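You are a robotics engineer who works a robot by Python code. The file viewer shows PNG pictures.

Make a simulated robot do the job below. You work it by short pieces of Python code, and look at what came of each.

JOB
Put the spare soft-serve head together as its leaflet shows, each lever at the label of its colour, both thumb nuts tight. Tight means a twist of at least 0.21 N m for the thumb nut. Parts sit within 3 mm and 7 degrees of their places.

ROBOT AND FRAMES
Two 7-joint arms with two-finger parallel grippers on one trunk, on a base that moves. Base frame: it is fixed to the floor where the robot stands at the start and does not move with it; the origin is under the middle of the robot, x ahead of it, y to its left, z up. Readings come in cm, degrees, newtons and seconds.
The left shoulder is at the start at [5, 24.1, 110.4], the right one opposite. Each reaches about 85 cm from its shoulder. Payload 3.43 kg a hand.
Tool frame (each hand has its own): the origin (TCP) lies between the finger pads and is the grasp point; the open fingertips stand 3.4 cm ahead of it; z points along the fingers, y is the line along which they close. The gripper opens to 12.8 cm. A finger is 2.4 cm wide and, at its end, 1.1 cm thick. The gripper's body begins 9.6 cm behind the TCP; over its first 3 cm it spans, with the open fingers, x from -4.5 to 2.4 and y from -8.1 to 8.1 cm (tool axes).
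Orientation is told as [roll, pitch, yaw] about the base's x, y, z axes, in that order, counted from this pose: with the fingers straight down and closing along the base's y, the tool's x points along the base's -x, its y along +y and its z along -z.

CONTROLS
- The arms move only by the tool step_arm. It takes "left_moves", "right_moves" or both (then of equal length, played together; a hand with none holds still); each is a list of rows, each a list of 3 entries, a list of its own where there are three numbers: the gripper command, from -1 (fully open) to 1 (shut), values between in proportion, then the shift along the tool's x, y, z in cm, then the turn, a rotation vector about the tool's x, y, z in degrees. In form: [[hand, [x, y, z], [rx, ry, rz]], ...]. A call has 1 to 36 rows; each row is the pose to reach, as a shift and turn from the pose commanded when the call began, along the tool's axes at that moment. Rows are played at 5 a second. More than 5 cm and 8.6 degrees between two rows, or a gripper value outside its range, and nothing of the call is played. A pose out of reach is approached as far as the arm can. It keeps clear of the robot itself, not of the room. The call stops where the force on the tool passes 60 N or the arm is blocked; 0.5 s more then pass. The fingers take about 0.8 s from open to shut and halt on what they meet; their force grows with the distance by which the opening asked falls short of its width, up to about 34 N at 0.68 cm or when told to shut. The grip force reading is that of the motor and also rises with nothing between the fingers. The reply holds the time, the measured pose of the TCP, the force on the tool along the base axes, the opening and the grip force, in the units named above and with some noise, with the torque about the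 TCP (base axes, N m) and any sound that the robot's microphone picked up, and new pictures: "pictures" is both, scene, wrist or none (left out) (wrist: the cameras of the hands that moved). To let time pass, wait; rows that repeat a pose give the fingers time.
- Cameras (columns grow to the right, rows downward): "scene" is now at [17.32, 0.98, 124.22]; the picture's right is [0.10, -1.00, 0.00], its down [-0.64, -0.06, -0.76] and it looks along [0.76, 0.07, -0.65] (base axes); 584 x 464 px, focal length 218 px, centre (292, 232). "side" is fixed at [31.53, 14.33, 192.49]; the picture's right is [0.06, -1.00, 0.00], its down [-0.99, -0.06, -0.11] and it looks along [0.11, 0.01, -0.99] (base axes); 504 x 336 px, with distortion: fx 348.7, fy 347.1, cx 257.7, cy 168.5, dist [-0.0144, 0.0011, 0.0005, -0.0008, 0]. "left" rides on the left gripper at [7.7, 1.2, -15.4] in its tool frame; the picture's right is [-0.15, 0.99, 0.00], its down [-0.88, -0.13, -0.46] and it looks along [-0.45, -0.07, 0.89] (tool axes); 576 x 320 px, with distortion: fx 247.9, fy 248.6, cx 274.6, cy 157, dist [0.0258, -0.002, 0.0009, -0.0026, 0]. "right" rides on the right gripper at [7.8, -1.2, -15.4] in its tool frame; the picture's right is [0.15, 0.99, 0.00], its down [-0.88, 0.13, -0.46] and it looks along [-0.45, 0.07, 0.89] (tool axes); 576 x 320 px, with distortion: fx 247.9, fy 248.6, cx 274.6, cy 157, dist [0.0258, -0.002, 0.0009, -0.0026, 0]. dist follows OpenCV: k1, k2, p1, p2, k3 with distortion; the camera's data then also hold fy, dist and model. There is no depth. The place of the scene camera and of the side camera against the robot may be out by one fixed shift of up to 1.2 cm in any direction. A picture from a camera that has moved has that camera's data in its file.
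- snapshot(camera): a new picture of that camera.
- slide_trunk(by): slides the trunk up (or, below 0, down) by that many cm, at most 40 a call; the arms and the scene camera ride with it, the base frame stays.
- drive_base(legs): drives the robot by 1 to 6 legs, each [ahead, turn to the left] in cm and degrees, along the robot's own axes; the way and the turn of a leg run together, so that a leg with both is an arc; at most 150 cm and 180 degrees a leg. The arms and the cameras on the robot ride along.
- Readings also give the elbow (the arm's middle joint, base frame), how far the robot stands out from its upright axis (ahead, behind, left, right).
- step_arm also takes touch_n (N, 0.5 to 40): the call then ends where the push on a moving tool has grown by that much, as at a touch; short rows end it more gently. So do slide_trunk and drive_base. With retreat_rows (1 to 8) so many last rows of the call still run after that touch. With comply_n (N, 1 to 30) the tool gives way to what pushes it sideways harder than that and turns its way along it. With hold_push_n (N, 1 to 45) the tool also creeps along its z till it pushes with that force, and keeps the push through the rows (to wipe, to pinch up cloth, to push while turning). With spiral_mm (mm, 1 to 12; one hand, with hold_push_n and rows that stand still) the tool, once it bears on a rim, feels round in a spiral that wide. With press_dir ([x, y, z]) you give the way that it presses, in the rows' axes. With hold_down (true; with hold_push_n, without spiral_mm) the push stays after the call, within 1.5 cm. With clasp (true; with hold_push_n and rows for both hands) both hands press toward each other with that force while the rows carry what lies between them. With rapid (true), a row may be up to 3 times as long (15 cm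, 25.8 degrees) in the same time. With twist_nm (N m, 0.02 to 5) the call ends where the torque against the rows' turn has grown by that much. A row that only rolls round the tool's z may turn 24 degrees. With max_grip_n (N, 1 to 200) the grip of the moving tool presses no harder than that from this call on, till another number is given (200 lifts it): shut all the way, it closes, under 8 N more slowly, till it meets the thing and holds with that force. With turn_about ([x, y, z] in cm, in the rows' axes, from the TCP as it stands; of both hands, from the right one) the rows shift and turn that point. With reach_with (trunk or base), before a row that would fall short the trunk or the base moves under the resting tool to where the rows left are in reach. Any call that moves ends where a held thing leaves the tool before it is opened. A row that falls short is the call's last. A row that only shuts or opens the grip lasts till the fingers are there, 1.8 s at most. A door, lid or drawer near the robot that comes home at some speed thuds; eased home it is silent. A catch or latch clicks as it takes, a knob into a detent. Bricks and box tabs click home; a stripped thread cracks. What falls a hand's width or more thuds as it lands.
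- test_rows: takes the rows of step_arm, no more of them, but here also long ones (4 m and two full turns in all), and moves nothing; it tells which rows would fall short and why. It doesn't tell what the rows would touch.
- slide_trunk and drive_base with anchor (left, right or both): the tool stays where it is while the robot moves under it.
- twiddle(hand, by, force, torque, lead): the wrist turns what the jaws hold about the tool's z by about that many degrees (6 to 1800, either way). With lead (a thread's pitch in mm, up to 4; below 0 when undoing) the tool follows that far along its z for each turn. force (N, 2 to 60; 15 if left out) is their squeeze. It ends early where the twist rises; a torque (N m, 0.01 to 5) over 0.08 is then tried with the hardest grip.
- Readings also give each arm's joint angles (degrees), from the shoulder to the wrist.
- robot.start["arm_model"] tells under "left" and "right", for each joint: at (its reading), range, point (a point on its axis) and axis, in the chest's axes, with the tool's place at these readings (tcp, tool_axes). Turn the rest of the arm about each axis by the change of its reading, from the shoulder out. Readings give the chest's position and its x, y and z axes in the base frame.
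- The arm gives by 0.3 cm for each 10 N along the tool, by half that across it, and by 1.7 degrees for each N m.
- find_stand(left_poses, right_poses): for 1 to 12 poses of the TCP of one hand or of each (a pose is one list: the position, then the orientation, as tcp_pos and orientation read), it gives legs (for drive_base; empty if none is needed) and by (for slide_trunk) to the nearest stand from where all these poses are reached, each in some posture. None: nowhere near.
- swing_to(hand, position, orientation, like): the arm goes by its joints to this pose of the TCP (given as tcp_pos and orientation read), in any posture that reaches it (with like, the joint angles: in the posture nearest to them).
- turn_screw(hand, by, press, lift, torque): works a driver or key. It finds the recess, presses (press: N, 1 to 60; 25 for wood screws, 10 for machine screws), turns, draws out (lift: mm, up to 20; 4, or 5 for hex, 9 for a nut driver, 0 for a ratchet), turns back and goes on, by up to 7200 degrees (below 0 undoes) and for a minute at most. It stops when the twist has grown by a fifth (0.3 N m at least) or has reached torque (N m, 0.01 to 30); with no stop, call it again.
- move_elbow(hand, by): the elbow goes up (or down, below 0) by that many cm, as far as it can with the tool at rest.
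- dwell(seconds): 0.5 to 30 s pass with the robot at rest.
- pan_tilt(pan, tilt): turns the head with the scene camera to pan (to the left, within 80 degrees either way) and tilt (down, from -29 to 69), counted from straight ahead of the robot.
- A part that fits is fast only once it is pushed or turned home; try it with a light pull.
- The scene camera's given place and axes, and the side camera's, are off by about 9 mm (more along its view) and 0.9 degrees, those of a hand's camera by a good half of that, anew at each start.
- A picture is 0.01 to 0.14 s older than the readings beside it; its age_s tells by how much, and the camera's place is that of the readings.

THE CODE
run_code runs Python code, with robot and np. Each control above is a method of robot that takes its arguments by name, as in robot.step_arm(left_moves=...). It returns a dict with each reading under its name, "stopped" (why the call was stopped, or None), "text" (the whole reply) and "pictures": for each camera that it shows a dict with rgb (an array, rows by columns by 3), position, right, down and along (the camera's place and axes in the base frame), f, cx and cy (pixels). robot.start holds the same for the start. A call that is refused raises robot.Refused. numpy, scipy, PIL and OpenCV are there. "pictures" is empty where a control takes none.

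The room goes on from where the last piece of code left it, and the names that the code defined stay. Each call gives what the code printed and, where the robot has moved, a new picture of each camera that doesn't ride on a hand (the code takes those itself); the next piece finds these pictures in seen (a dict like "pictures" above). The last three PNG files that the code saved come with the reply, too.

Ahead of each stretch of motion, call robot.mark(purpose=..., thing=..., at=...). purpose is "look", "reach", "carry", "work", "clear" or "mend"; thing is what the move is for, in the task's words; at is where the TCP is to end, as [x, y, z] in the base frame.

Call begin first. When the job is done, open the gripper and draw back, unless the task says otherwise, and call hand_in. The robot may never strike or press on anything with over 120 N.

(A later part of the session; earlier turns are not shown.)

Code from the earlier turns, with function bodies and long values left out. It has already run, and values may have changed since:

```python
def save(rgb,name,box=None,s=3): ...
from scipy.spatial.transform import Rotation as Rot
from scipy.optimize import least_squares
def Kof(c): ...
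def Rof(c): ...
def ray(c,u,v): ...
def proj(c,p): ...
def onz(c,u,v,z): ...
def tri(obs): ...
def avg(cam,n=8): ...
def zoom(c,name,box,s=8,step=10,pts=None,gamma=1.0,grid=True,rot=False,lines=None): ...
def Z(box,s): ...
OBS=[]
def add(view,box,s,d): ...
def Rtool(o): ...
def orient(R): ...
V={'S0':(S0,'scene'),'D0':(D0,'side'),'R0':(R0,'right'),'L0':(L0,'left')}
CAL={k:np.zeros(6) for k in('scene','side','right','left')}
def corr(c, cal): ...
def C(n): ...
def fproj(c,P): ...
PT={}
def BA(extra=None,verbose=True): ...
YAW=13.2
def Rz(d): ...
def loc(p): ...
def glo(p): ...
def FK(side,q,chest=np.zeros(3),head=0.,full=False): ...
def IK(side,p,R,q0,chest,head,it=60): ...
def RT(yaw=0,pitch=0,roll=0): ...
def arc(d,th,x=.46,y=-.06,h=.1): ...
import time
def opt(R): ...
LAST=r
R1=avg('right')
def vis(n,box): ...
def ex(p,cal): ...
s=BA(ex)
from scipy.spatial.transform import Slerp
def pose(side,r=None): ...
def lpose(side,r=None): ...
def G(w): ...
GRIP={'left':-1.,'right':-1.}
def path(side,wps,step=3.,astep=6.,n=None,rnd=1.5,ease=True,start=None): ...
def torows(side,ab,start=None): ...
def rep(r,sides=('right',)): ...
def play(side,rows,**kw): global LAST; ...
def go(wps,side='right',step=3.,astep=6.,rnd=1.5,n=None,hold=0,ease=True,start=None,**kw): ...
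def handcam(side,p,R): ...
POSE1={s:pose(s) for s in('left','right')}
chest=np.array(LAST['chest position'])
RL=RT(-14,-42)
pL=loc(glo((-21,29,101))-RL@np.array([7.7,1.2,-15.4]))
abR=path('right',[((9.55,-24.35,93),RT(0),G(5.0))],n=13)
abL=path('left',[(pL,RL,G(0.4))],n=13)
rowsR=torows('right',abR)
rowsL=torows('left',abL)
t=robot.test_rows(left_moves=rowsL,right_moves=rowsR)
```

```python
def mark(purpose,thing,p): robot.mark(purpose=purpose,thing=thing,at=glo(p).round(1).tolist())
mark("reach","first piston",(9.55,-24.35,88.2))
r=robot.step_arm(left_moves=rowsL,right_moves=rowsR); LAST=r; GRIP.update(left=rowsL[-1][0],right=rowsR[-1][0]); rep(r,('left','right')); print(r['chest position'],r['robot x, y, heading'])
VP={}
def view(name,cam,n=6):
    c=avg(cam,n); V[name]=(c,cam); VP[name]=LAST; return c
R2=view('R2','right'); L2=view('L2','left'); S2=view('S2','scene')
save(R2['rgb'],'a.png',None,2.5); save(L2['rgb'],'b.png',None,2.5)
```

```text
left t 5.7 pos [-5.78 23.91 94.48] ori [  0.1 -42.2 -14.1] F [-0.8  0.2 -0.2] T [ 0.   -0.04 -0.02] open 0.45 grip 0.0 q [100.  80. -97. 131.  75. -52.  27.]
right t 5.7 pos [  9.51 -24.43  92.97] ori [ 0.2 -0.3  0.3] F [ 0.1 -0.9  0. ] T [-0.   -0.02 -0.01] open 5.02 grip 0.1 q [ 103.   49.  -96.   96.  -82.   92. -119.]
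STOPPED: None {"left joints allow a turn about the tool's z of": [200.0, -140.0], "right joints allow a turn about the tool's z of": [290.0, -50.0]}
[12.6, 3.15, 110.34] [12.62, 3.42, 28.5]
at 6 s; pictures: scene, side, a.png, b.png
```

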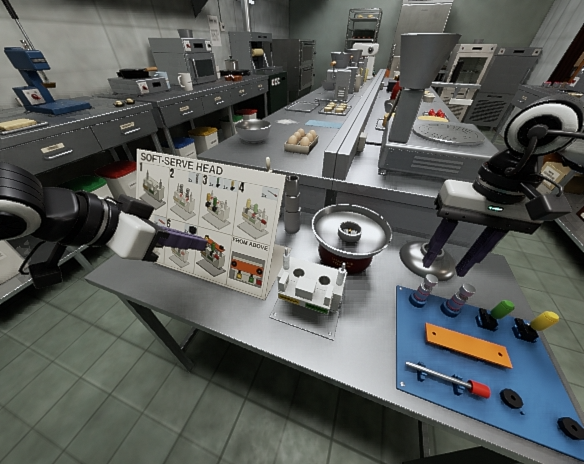

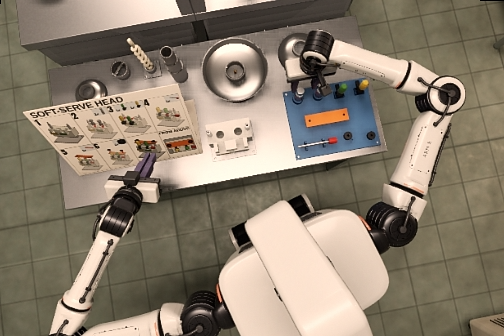

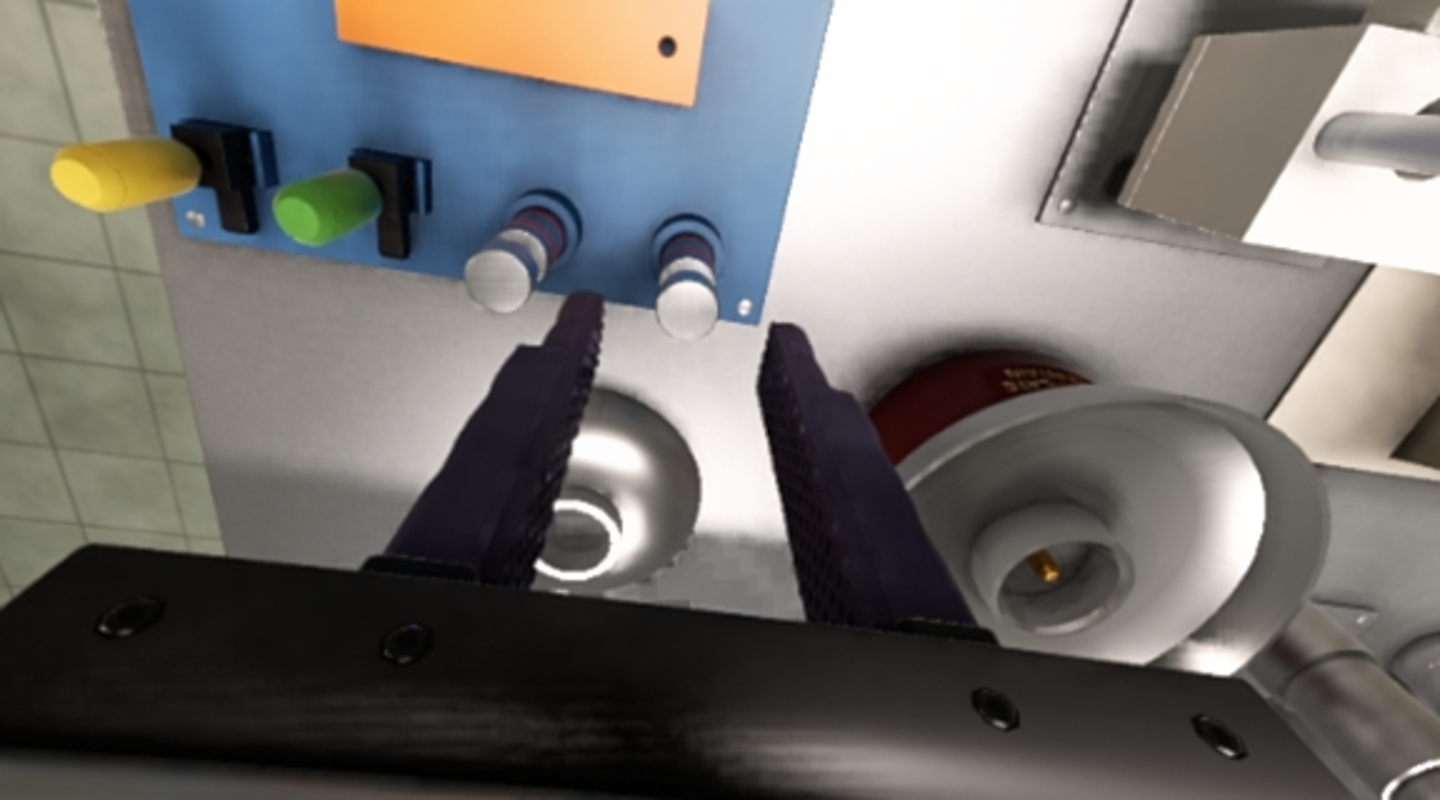

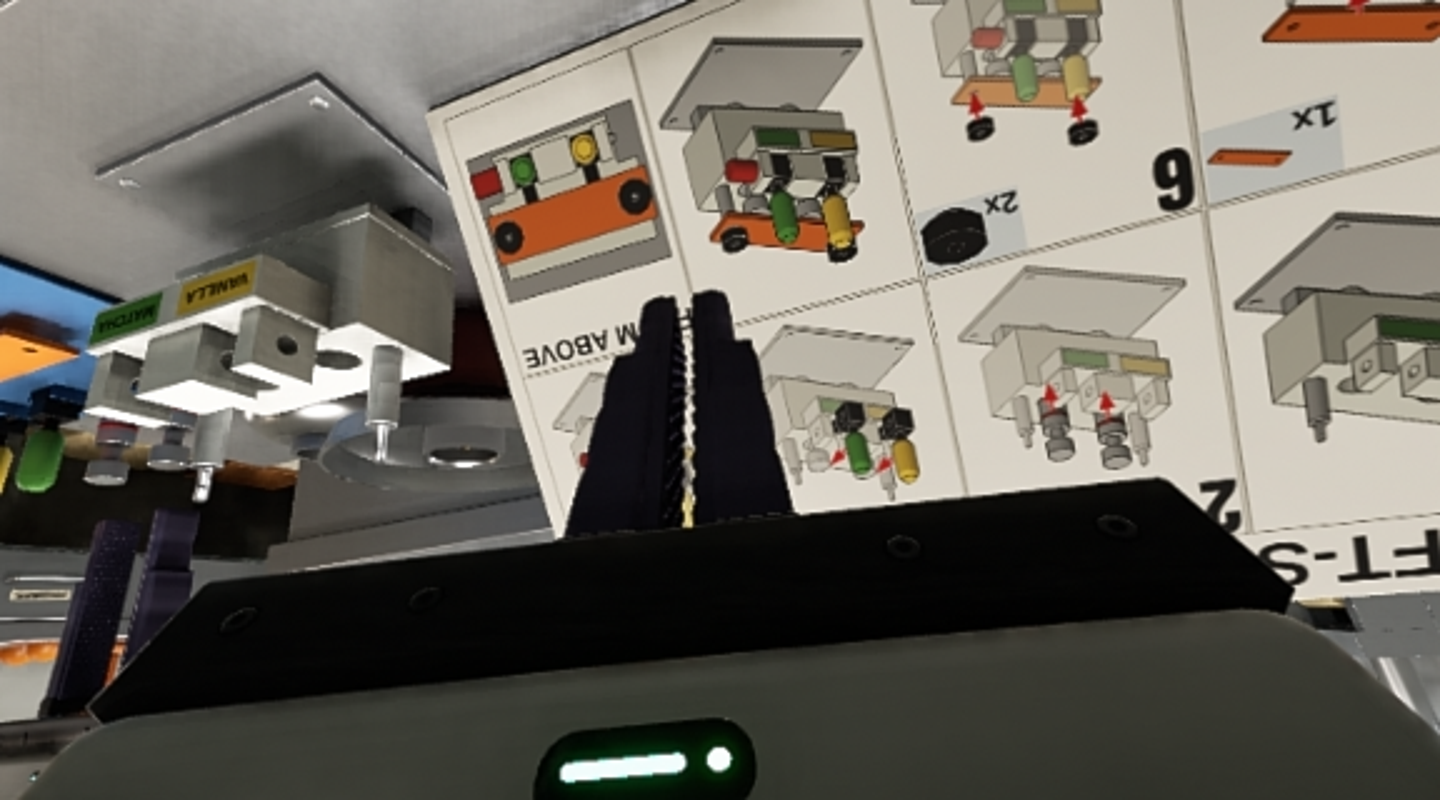

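```python
box=(170,0,345,145); zoom(R2,'a.png',box,9,pts=list(vis('R2',box).values()))
box=(0,20,195,215); zoom(L2,'b.png',box,7,pts=list(vis('L2',box).values()))
box=(10,0,185,115); zoom(R2,'c.png',box,9,gamma=.6,pts=list(vis('R2',box).values()))
```

```text
at 6 s; pictures: a.png, b.png, c.png
```

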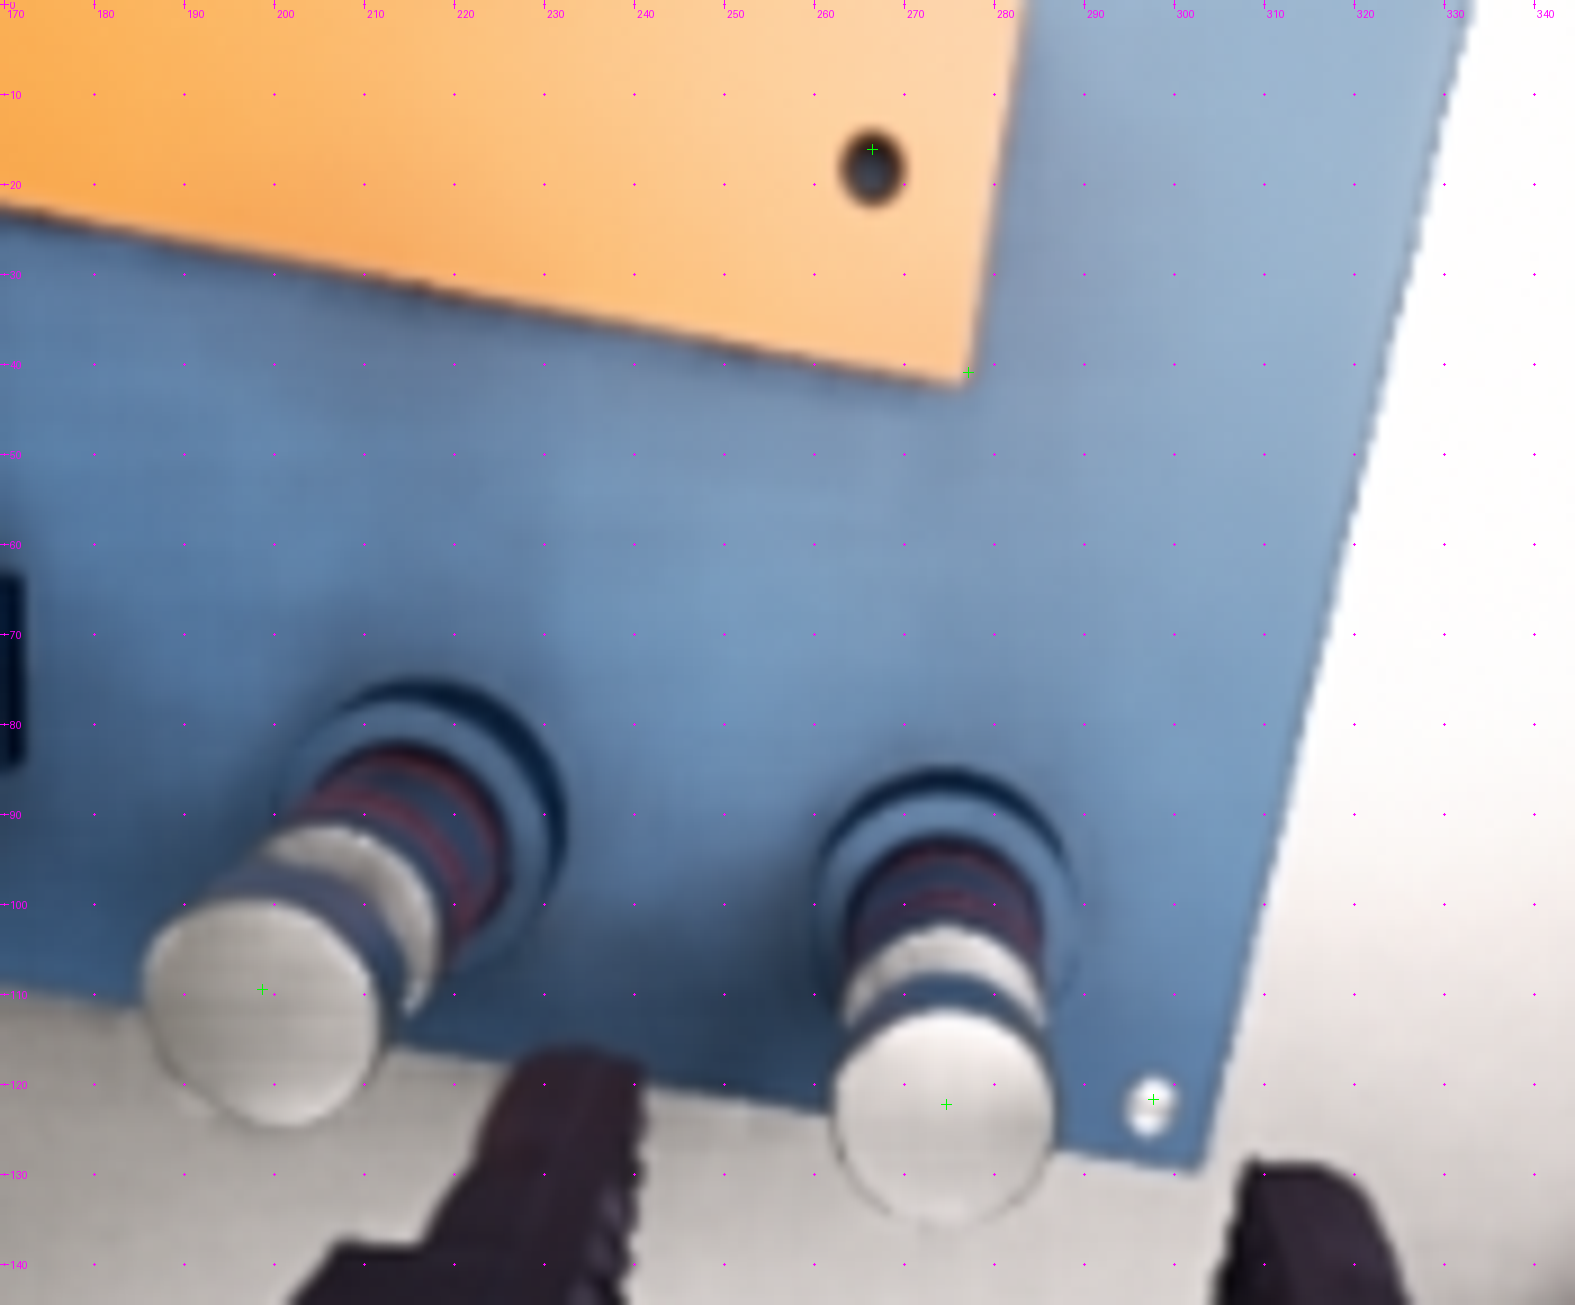

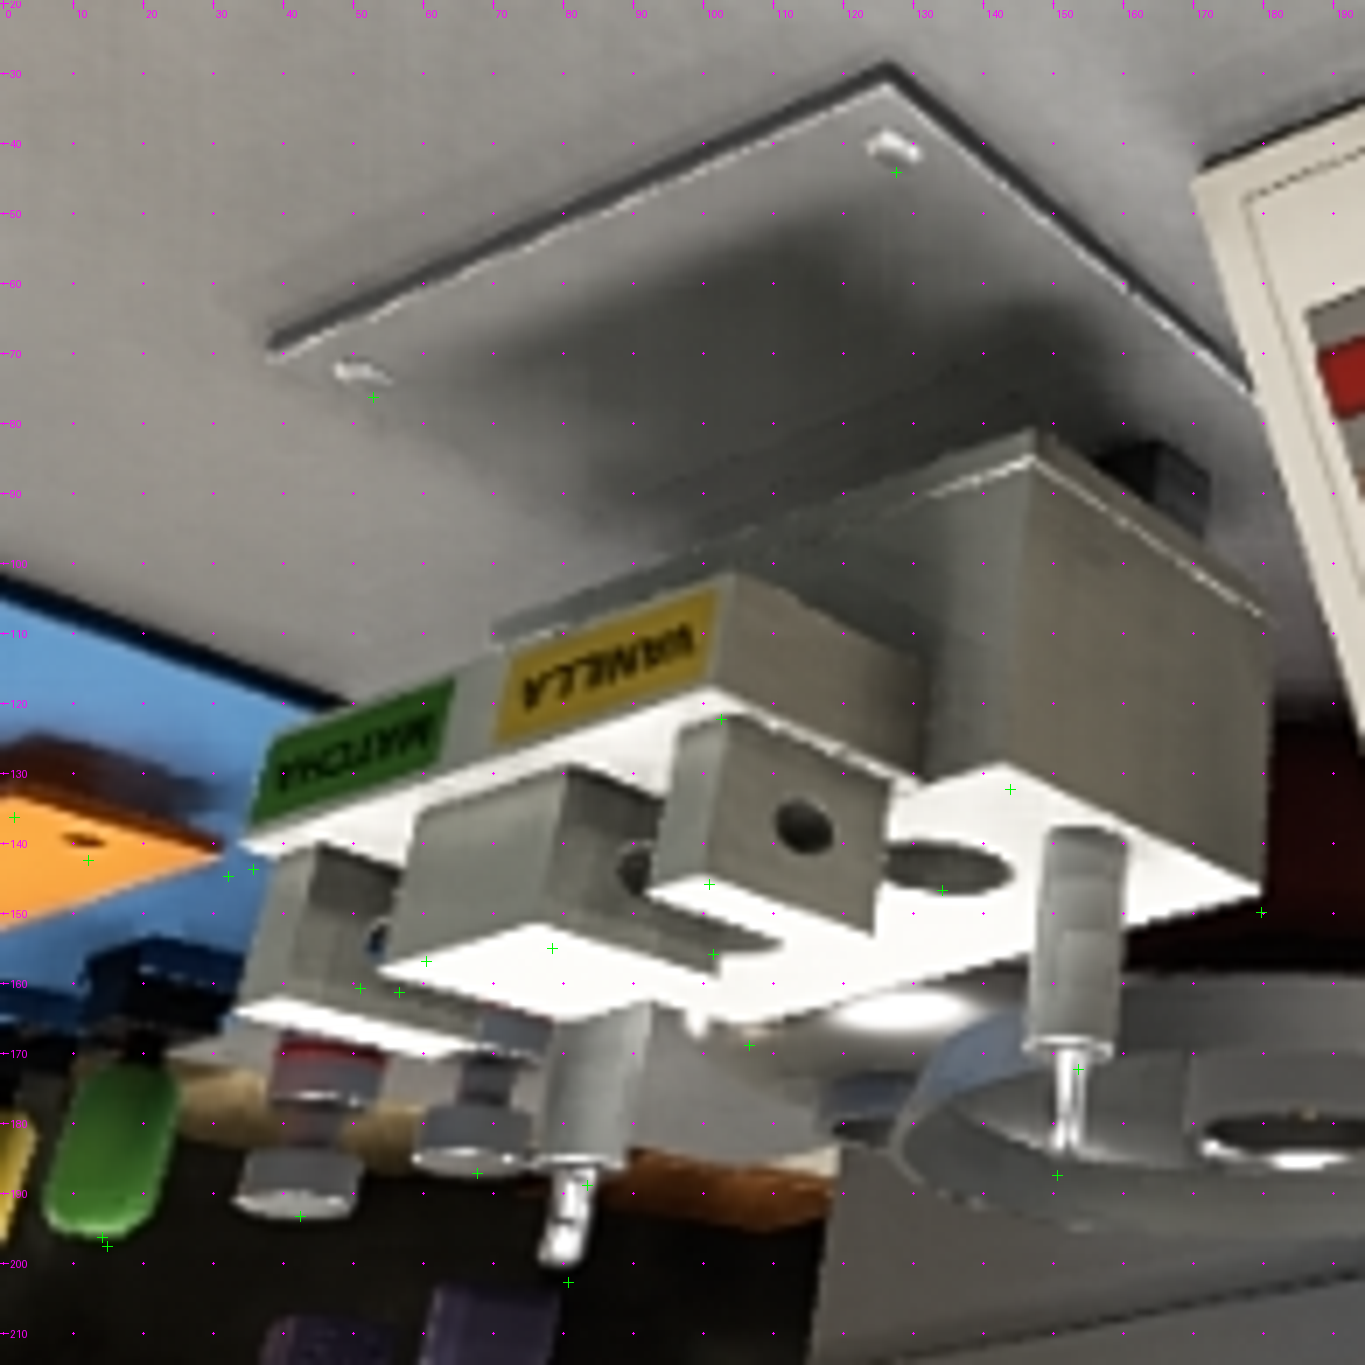

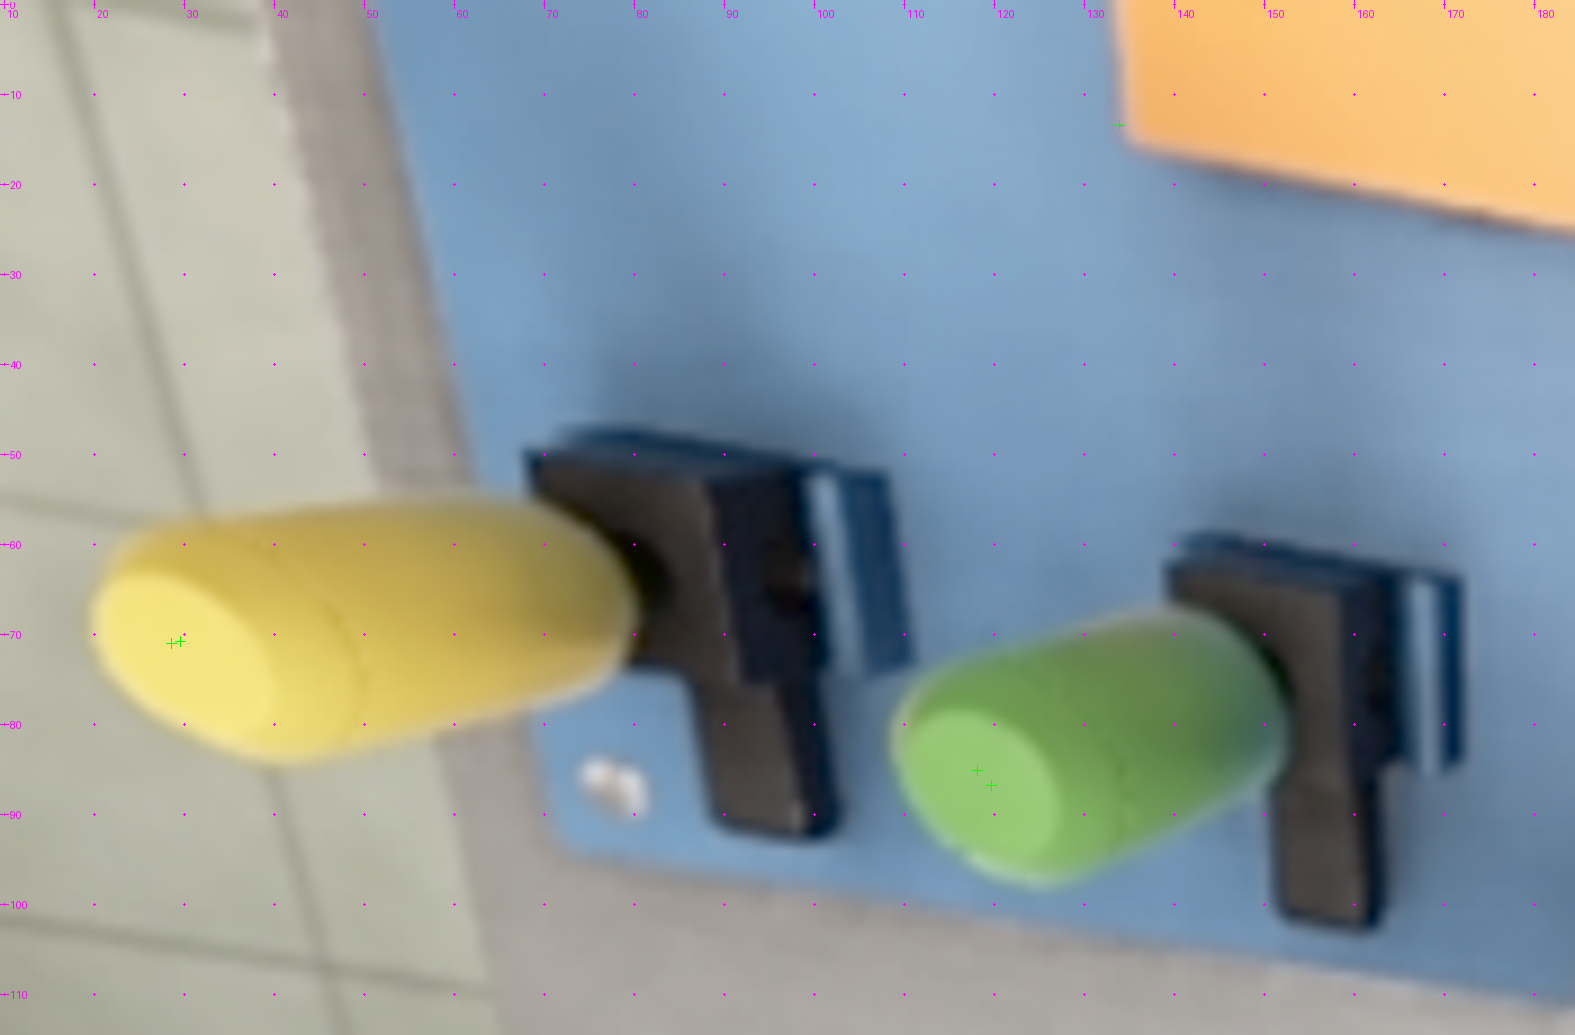

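```python
add('R2',(170,0),9,dict(hL=(873,168),pBL=(972,389),tBL=(1151,1107),p1=(945,1119),p2=(262,1013)))
add('R2',(10,0),9,dict(pBR=(1126,151),y2=(184,661),g2=(979,790),tBR=(615,790)))
add('L2',(0,20),7,dict(bsL=(894,149),bsR=(362,373),hL=(84,840),pBL=(226,857),shL=(709,687),shR=(240,845),bFL=(1003,762),bBL=(1263,890),boL=(939,868),mFL=(542,925),mFR=(377,970),poL=(1070,1047),poR=(580,1158),holeL=(805,828),p1=(470,1161),p2=(293,1203),lFL=(698,875),lFR=(645,892),lBL=(874,936),rFR=(233,1012)))
add('L1',(170,90),13,dict(lFL=(843,493),lFR=(768,490),rFR=(152,412)))
add('S1',(262,252),13,dict(lFL=(220,387),lFR=(291,404),rFR=(893,598)))
add('R0',(392,150),11,dict(lFL=(1265,517),lFR=(1190,518),rFR=(619,549),lBL=(1213,655)))
add('R0',(205,135),9,dict(tBR=(284,882)))
box=(405,0,576,120); zoom(R2,'a.png',box,8,gamma=1.5,pts=list(vis('R2',box).values()))
box=(470,290,565,350); zoom(S2,'b.png',box,15,gamma=.5)
box=(70,75,165,130); zoom(R1,'c.png',box,15,gamma=.5)
```

```text
at 6 s; pictures: a.png, b.png, c.png
```

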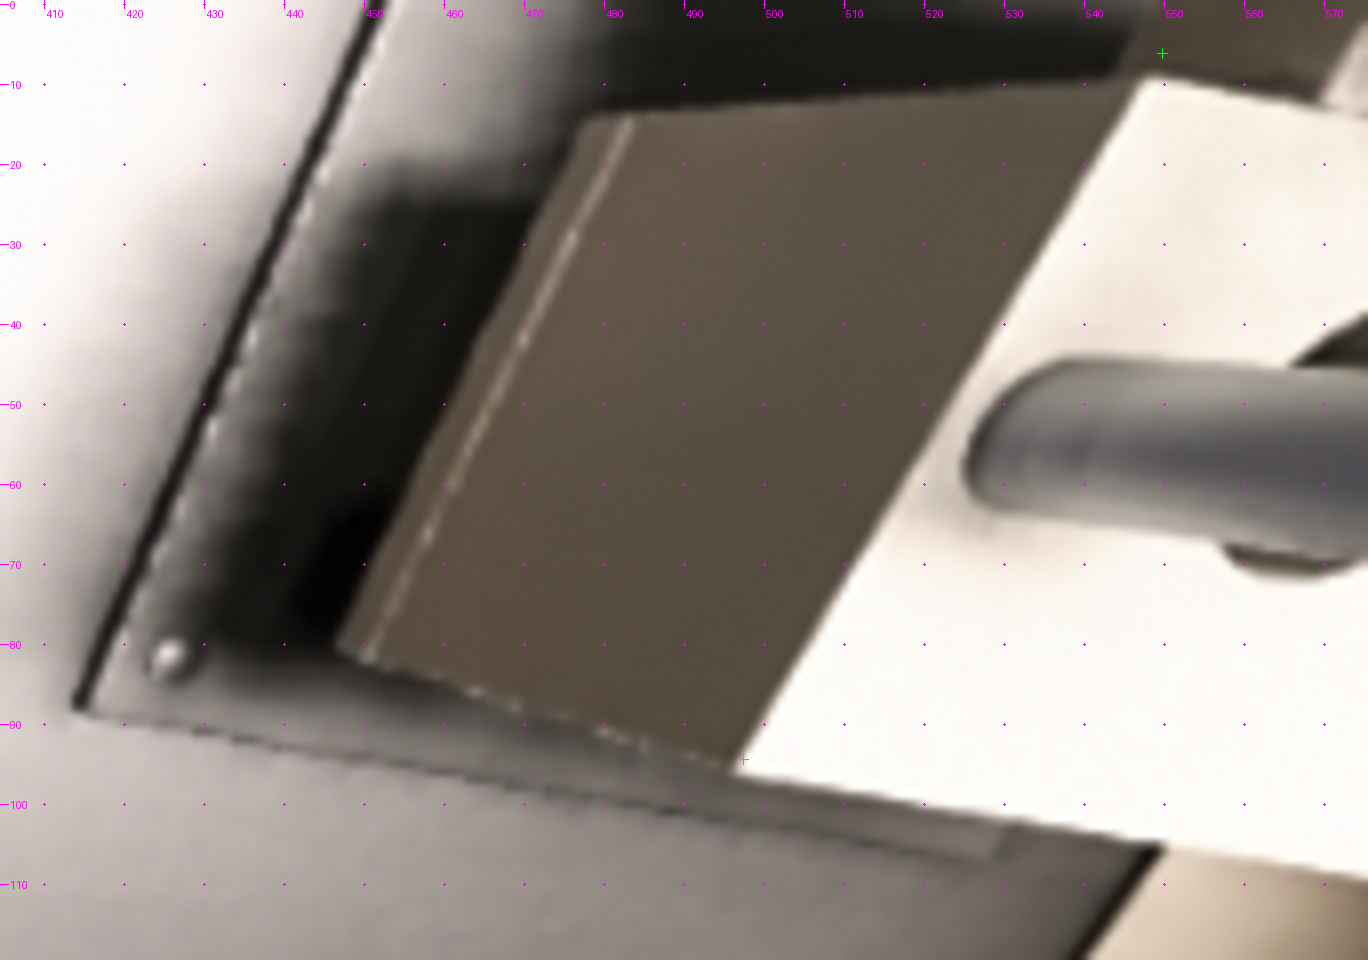

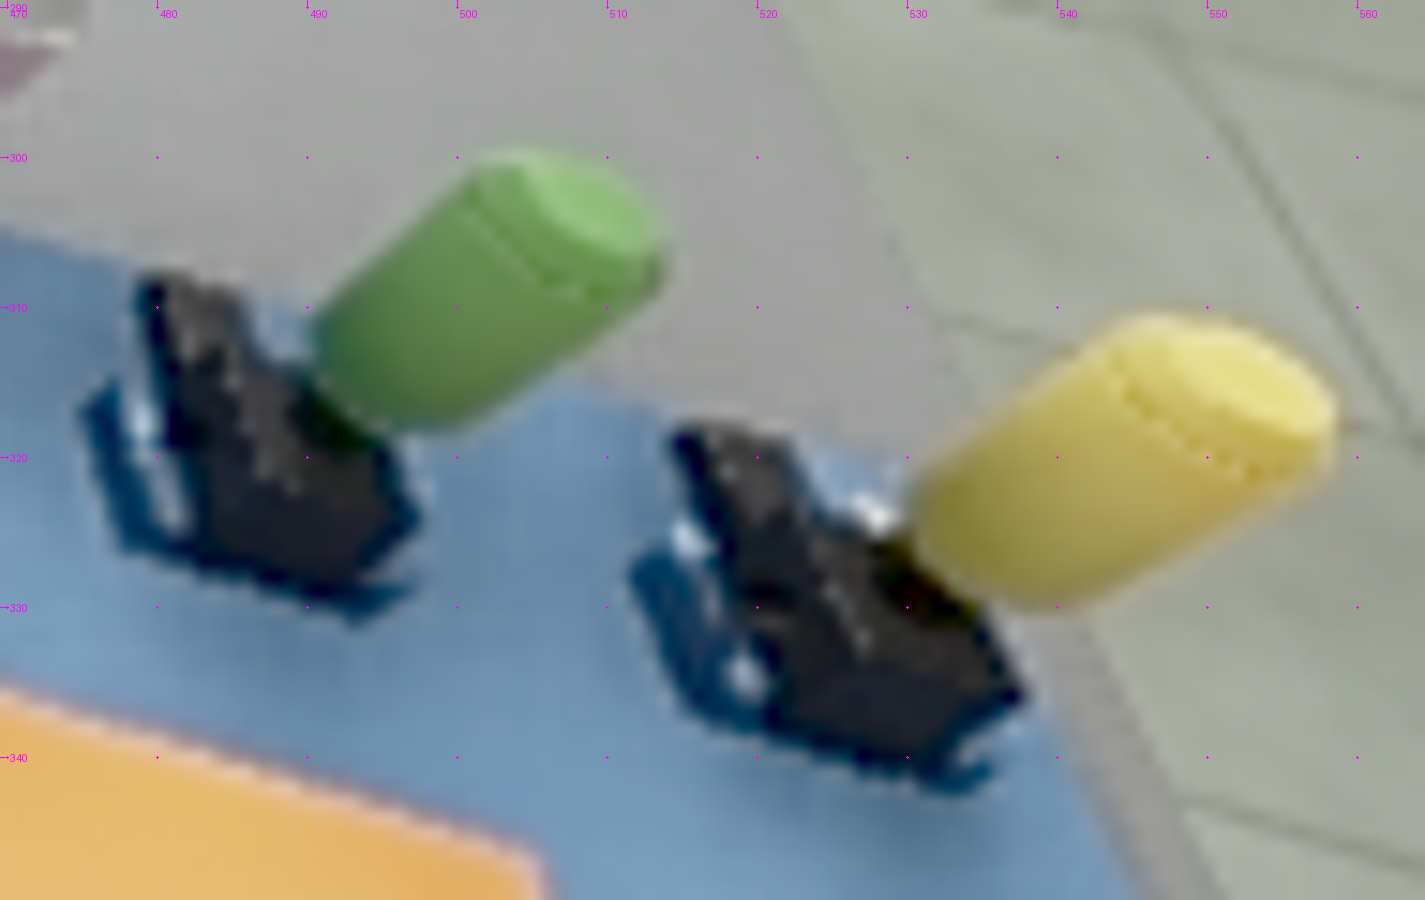

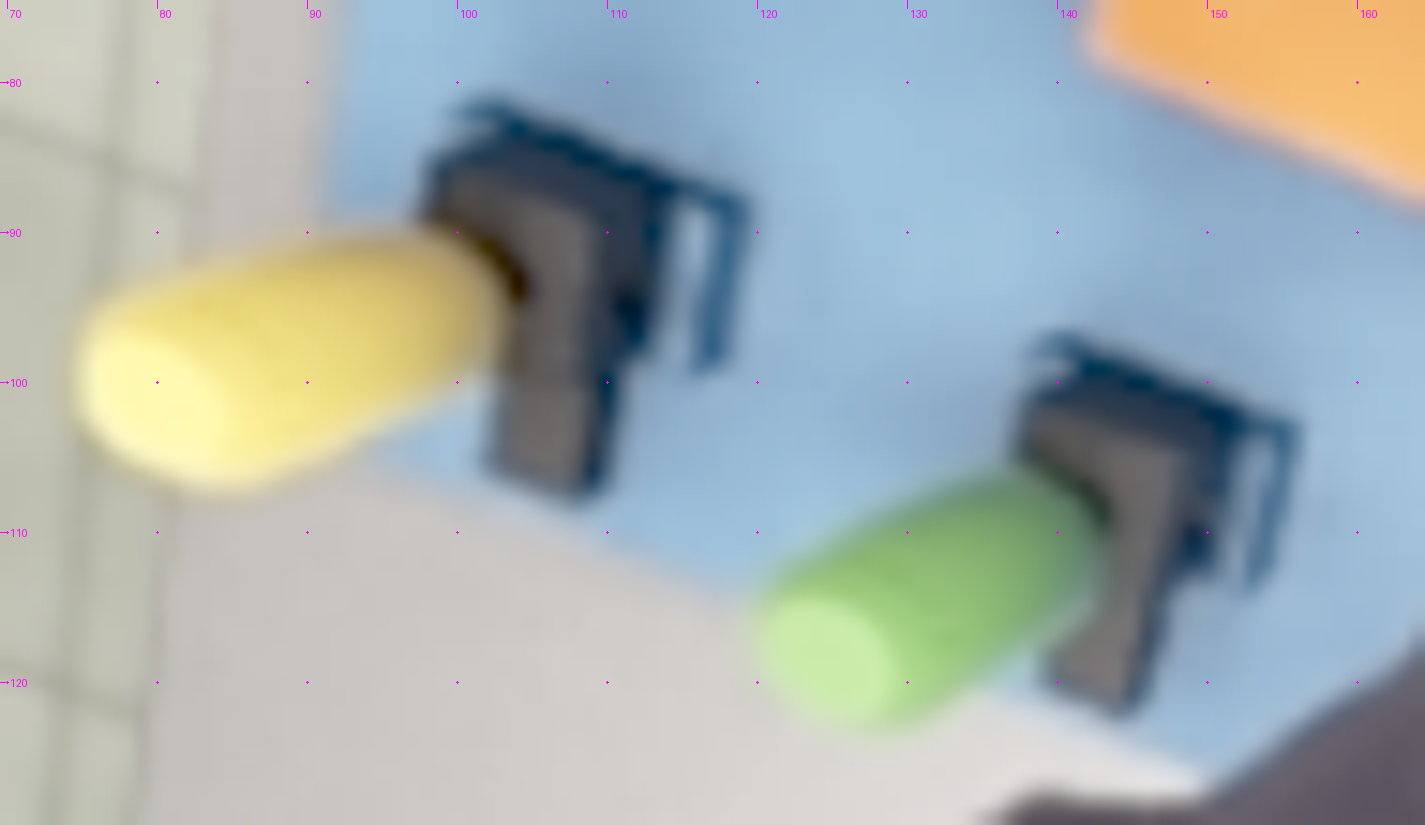

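```python
add('R2',(405,0),8,dict(bFR=(1143,76),bBR=(733,773),bsBR=(173,660)))
add('R1',(285,92),11,dict(bsBR=(150,610)))
# lever details
add('R2',(10,0),9,dict(yFR=(530,462),yFL=(706,487),yTR=(714,828),yTL=(805,830),gFR=(1170,572),gFL=(1342,592),gTR=(1280,920),gTL=(1361,925),yH=(785,588)))
add('S1',(470,290),15,dict(yFR=(1017,686),yFL=(868,660),yTR=(786,436),yTL=(700,425),gFR=(416,510),gFL=(278,492),gTR=(237,288),gTL=(165,276),yH=(762,600)))
add('R1',(70,75),15,dict(yFR=(432,172),yFL=(600,222),yTR=(490,468),yTL=(580,495),gFR=(1028,415),gFL=(1186,458),gTR=(1044,683),gTL=(1124,706),yH=(630,305)))
DV={}
def C(n): return corr(corr(V[n][0],CAL[V[n][1]]),DV.get(n,np.zeros(6)))
GROUPS=[['tFL','tFR','tBL','tBR'],['hL','hR','pBL','pBR','pFR','pFL'],['bsL','bsR','bsBR'],['boL','boR','bBL','bBR','bFR','bFL'],['sL','sR'],['poL','poR'],['p1','p2'],['n1','n2'],['g2','y2'],['mFL','mFR','lFL','lFR','lBL','rFR'],['yFR','yFL','gFR','gFL'],['yTR','yTL','gTR','gTL']]
EXTRA=[]
def BA(verbose=True,show=None):
    from scipy.sparse import lil_matrix
    names=sorted({o[1] for o in OBS if len({p[0] for p in OBS if p[1]==o[1]})>1}); cams=list(CAL)
    obs=[o for o in OBS if o[1] in names]; vs=[v for v in V if any(o[0]==v for o in obs)]
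    nv=len(vs); off=24+6*nv
    x0=np.concatenate([CAL[k] for k in cams]+[DV.get(v,np.zeros(6)) for v in vs]+[tri([(C(o[0]),o[2],o[3]) for o in obs if o[1]==n])[0] for n in names])
    sig={'scene':[.9,.9,1.1,.6,.6,.6],'side':[.9,.9,1.1,.6,.6,.6],'right':[.25,.25,.4,.35,.35,.35],'left':[.25,.25,.4,.35,.35,.35]}
    sv={v:np.array([.03]*3+[.05]*3) for v in vs}
    sv['S0']=np.array([.4]*3+[.2]*3)
    for v in('R0','L0'): sv[v]=np.array([.06]*3+[.08]*3)
    byv={v:[o for o in obs if o[0]==v] for v in vs}; idx={n:i for i,n in enumerate(names)}
    I={v:[idx[o[1]] for o in byv[v]] for v in vs}; U={v:np.array([o[2:] for o in byv[v]]) for v in vs}
    def res(x):
        cal={k:x[6*i:6*i+6] for i,k in enumerate(cams)}; Pn=x[off:].reshape(-1,3); r=[]
        for j,v in enumerate(vs):
            d=x[24+6*j:30+6*j]; c=corr(corr(V[v][0],cal[V[v][1]]),d)
            r.append(((fproj(c,Pn[I[v]])-U[v])/.35).ravel()); r.append(d/sv[v])
        for k in cams: r.append(cal[k]/sig[k])
        for g in GROUPS:
            z=np.array([Pn[idx[k],2] for k in g if k in idx])
            if len(z)>1: r.append((z-z.mean())/.03)
        for e in EXTRA: r.append(np.atleast_1d(e({n:Pn[i] for n,i in idx.items()},cal)))
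        return np.concatenate(r)
    s=least_squares(res,x0,loss='soft_l1',f_scale=2,max_nfev=25)
    for i,k in enumerate(cams): CAL[k]=s.x[6*i:6*i+6]
    for j,v in enumerate(vs): DV[v]=s.x[24+6*j:30+6*j]
    PT.update(dict(zip(names,s.x[off:].reshape(-1,3))))
    cov=np.linalg.pinv(s.jac.T@s.jac); sd=np.sqrt(np.diag(cov))
    print('cost',s.cost,len(s.fun))
    for i,k in enumerate(cams): print(k,CAL[k],'+-',sd[6*i:6*i+6].round(2))
    if verbose:
        for v in vs: print(v,DV[v])
        for n in names:
            if show is None or n in show: print(n,loc(PT[n]).round(2),'+-',sd[off+3*idx[n]:off+3*idx[n]+3].round(2),' '.join('%s:%.1f'%(o[0],np.linalg.norm(fproj(C(o[0]),PT[n])[0]-o[2:])) for o in obs if o[1]==n))
t0=time.time(); BA(); print(time.time()-t0)
```

```text
cost 96.68906555849574 607
scene [-1.2    0.537  0.173 -0.347  0.858 -0.041] +- [0.15 0.17 0.15 0.16 0.14 0.11]
side [-0.448  0.375  0.399 -0.529 -0.209  0.621] +- [0.52 0.5  0.3  0.27 0.26 0.15]
right [ 0.025 -0.257  0.841 -0.292  0.34  -0.703] +- [0.13 0.12 0.12 0.1  0.09 0.11]
left [-0.079  0.329 -0.545 -0.556 -0.115 -0.394] +- [0.13 0.13 0.13 0.13 0.09 0.1 ]
S0 [ 0.266  0.083 -0.215 -0.113 -0.028  0.015]
D0 [-0.     0.     0.    -0.003 -0.001  0.004]
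R0 [ 0.027  0.002 -0.027  0.016  0.038 -0.016]
L0 [-0.013  0.031  0.024 -0.089  0.004 -0.023]
S1 [-0.003  0.     0.001  0.004  0.007 -0.001]
L1 [-0.008 -0.007 -0.006  0.027 -0.029  0.02 ]
R1 [-0.001  0.011  0.004 -0.035 -0.02  -0.011]
R2 [-0.005 -0.015  0.005  0.022  0.011  0.007]
L2 [ 0.01   0.003 -0.002 -0.005  0.024 -0.018]
bBL [ 4.    6.94 86.87] +- [0.11 0.13 0.13] S0:1.1 D0:0.2 R0:0.4 L2:0.2
bBR [ 4.02 -6.64 86.87] +- [0.1  0.14 0.13] S0:0.1 D0:0.3 R1:0.4 R2:0.1
bFL [-2.23  7.   86.86] +- [0.11 0.13 0.13] S1:0.2 L1:0.2 L2:0.0
bFR [-2.17 -6.67 86.86] +- [0.09 0.13 0.13] S0:0.1 D0:0.2 L0:0.3 S1:0.3 R1:0.1 L1:0.2 R2:0.1
boL [ 0.2   2.96 86.87] +- [0.1  0.13 0.13] D0:0.1 L0:0.2 S1:0.1 L1:0.1 L2:0.1
boR [ 0.21 -2.65 86.87] +- [0.1  0.13 0.13] D0:0.2 L0:0.0 S1:0.1 R1:0.2
bsBR [ 4.79 -6.37 76.47] +- [0.1  0.14 0.14] R2:0.2 R1:0.3
bsL [-5.2   6.61 76.47] +- [0.11 0.13 0.14] S0:0.2 D0:0.4 L0:0.4 R0:0.4 S1:0.3 R1:0.3 L1:0.3 L2:0.4
bsR [-5.16 -6.35 76.47] +- [0.1  0.13 0.14] S0:0.5 D0:0.3 L0:0.6 R0:0.7 S1:0.2 R1:0.1 L1:0.2 L2:0.2
g [  8.92 -38.16  85.47] +- [0.2  0.17 0.25] S0:0.1 D0:0.1
g2 [  8.91 -38.35  85.19] +- [0.11 0.15 0.17] R1:0.1 S1:0.2 R2:0.0
gFL [  7.62 -37.26  79.26] +- [0.11 0.15 0.17] R2:0.4 S1:1.3 R1:0.1
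gFR [  7.79 -39.17  79.27] +- [0.12 0.15 0.17] R2:0.4 S1:0.3 R1:0.6
gTL [ 12.17 -37.83  77.78] +- [0.13 0.16 0.18] R2:0.3 S1:0.3 R1:0.2
gTR [ 12.29 -38.86  77.78] +- [0.13 0.16 0.18] R2:0.1 S1:0.0 R1:0.3
hL [  1.34 -26.52  78.69] +- [0.1  0.14 0.14] S0:0.1 D0:0.0 R0:0.1 L0:0.2 S1:0.2 R1:0.2 L1:0.1 R2:0.1 L2:0.2
hR [  1.37 -38.12  78.7 ] +- [0.11 0.15 0.14] S0:0.1 D0:0.0 R0:0.1 L0:0.2 S1:0.1 R1:0.1 L1:0.2
holeR [-4.04 -4.93 88.44] +- [0.12 0.17 0.22] R1:0.1 R0:0.1
kn [ -6.6  -31.46  78.77] +- [0.12 0.15 0.21] R1:0.4 S1:0.3 L1:0.1
lBL [-2.66  5.22 89.67] +- [0.1  0.13 0.13] L2:0.2 R0:0.4
lFL [-5.43  5.13 89.65] +- [0.1  0.13 0.13] L2:0.1 L1:0.1 S1:0.2 R0:0.2
lFR [-5.38  4.02 89.64] +- [0.09 0.13 0.13] L2:0.1 L1:0.1 S1:0.3 R0:0.2
mFL [-5.32  1.8  89.62] +- [0.09 0.13 0.13] S0:0.4 D0:0.3 L0:0.4 R0:0.4 S1:0.2 L1:0.4 L2:0.4
mFR [-5.36 -1.56 89.64] +- [0.09 0.12 0.13] S0:0.4 D0:0.4 L0:0.1 R0:0.3 S1:0.1 L1:0.4 L2:0.2
n1 [ -5.83 -38.15  78.35] +- [0.11 0.15 0.17] S0:0.1 D0:0.2 R0:0.1 S1:0.1 R1:0.1 L1:0.2
n2 [ -7.11 -45.81  78.36] +- [0.13 0.16 0.17] S0:0.1 D0:0.2 R0:0.2 S1:0.2
p1 [  9.83 -24.32  85.58] +- [0.1  0.14 0.14] S0:0.2 D0:0.1 R0:1.0 S1:0.3 R1:0.2 L1:0.4 R2:0.0 L2:0.1
p2 [  9.83 -31.32  85.59] +- [0.1  0.14 0.14] S0:0.5 D0:0.2 S1:0.4 L1:0.1 R2:0.2 L2:0.3
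pBL [  3.37 -25.07  78.71] +- [0.1  0.14 0.14] S0:0.2 D0:0.1 R0:0.2 L0:0.4 S1:0.1 R1:0.1 L1:0.1 R2:0.3 L2:0.2
pBR [  3.44 -39.54  78.69] +- [0.11 0.15 0.14] S0:0.3 D0:0.2 R0:0.1 L0:0.2 S1:0.2 R1:0.5 L1:0.1 R2:0.2
pFL [ -0.7  -25.08  78.7 ] +- [0.1  0.14 0.14] S0:0.1 D0:0.1 R0:0.0 L0:0.1 S1:0.5 R1:0.0 L1:0.4
pFR [ -0.6  -39.52  78.7 ] +- [0.11 0.15 0.14] S0:0.4 D0:0.2 R0:0.4 L0:0.3 S1:0.7 R1:0.2 L1:0.2
pin [ -6.56 -20.86  78.63] +- [0.11 0.13 0.17] S0:0.2 D0:0.5 R0:0.4 L0:0.6 S1:0.3 R1:0.7 L1:0.2
poL [ 0.65  5.94 90.79] +- [0.1  0.13 0.13] S0:0.2 L0:0.2 R0:0.1 S1:0.6 L1:0.5 L2:0.1
poR [ 0.65 -5.65 90.77] +- [0.09 0.13 0.13] S0:0.2 L0:0.3 S1:0.1 R1:0.2 L2:0.6
rFR [-5.36 -4.87 89.64] +- [0.09 0.13 0.13] L2:0.1 L1:0.2 S1:0.2 R0:0.2
sL [ 0.57  5.98 92.64] +- [0.14 0.18 0.16] S0:0.1 R0:0.0
sR [ 0.64 -5.66 92.64] +- [0.11 0.13 0.16] S0:0.2 L0:0.2 S1:0.1 R1:0.1
shL [-5.84  5.31 86.83] +- [0.1  0.13 0.13] S0:0.4 L0:0.4 R0:0.1 S1:0.6 L1:0.1 L2:0.2
shR [-5.74 -5.06 86.79] +- [0.09 0.13 0.14] S0:0.4 L0:0.3 R0:0.2 S1:0.2 R1:0.1 L1:0.4 L2:0.2
tBL [ 12.37 -20.79  76.7 ] +- [0.11 0.14 0.15] S0:0.2 D0:0.3 R0:0.2 L0:0.0 S1:0.6 R1:0.1 L1:0.1 R2:0.3
tBR [ 12.37 -47.81  76.71] +- [0.13 0.17 0.15] R2:0.0 R0:0.2
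tFL [ -9.65 -20.87  76.7 ] +- [0.1  0.13 0.15] S0:0.3 D0:0.2 R0:0.2 L0:0.3 S1:0.2 R1:0.0 L1:0.2
tFR [ -9.6  -47.84  76.71] +- [0.13 0.16 0.15] S0:0.3 D0:0.1 R0:0.3
y [  8.79 -45.07  85.71] +- [0.21 0.19 0.26] S0:0.1 D0:0.1
y2 [  8.94 -45.33  85.19] +- [0.12 0.16 0.16] R1:0.1 S1:0.2 R2:0.1
yFL [  7.69 -44.3   79.25] +- [0.12 0.16 0.17] R2:0.5 S1:1.0 R1:0.3
yFR [  7.82 -46.15  79.27] +- [0.12 0.16 0.17] R2:0.2 S1:0.3 R1:0.3
yH [  9.01 -44.31  78.13] +- [0.14 0.18 0.22] R2:0.2 S1:0.3 R1:0.5
yTL [ 12.12 -44.77  77.78] +- [0.13 0.17 0.18] R2:0.1 S1:0.1 R1:0.1
yTR [ 12.29 -45.88  77.78] +- [0.14 0.17 0.18] R2:0.2 S1:0.3 R1:0.3
10.930329084396362
at 6 s; pictures: none, as the robot has not moved
```

```python
def tl(side,r,pts):
    p,R=pose(side,r); return np.array(pts,float)@R.T+p
def fingerpts(w): return [[x,s*(w/2+t),3.4] for s in(-1,1) for x in(1.2,-1.2) for t in(0,1.1)]
zoom(R2,'a.png',(205,105,340,175),11,gamma=.6,pts=fproj(C('R2'),tl('right',VP['R2'],fingerpts(5.02))))
p1_,R1_=POSE1['right']
zoom(R1,'b.png',(160,95,385,175),7,gamma=.6,pts=fproj(C('R1'),np.array(fingerpts(12.78))@R1_.T+p1_))
def circ(c,ctr,rad,axis='z',n=40):
    t=np.linspace(0,2*np.pi,n); 
    d={'z':np.c_[np.cos(t),np.sin(t),0*t],'b':np.c_[np.cos(t),0*t,np.sin(t)]}[axis]
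    return fproj(c,glo(np.array(ctr)+rad*d))
ls=[circ(C('S1'),(9.83,b,z),rad) for b in(-24.32,-31.32) for z,rad in((85.59,1.2),(84.4,1.2),(82.7,1.2),(78.0,1.75))]
zoom(S2,'c.png',(400,268,482,322),17,lines=ls)
```

```text
at 6 s; pictures: a.png, b.png, c.png
```

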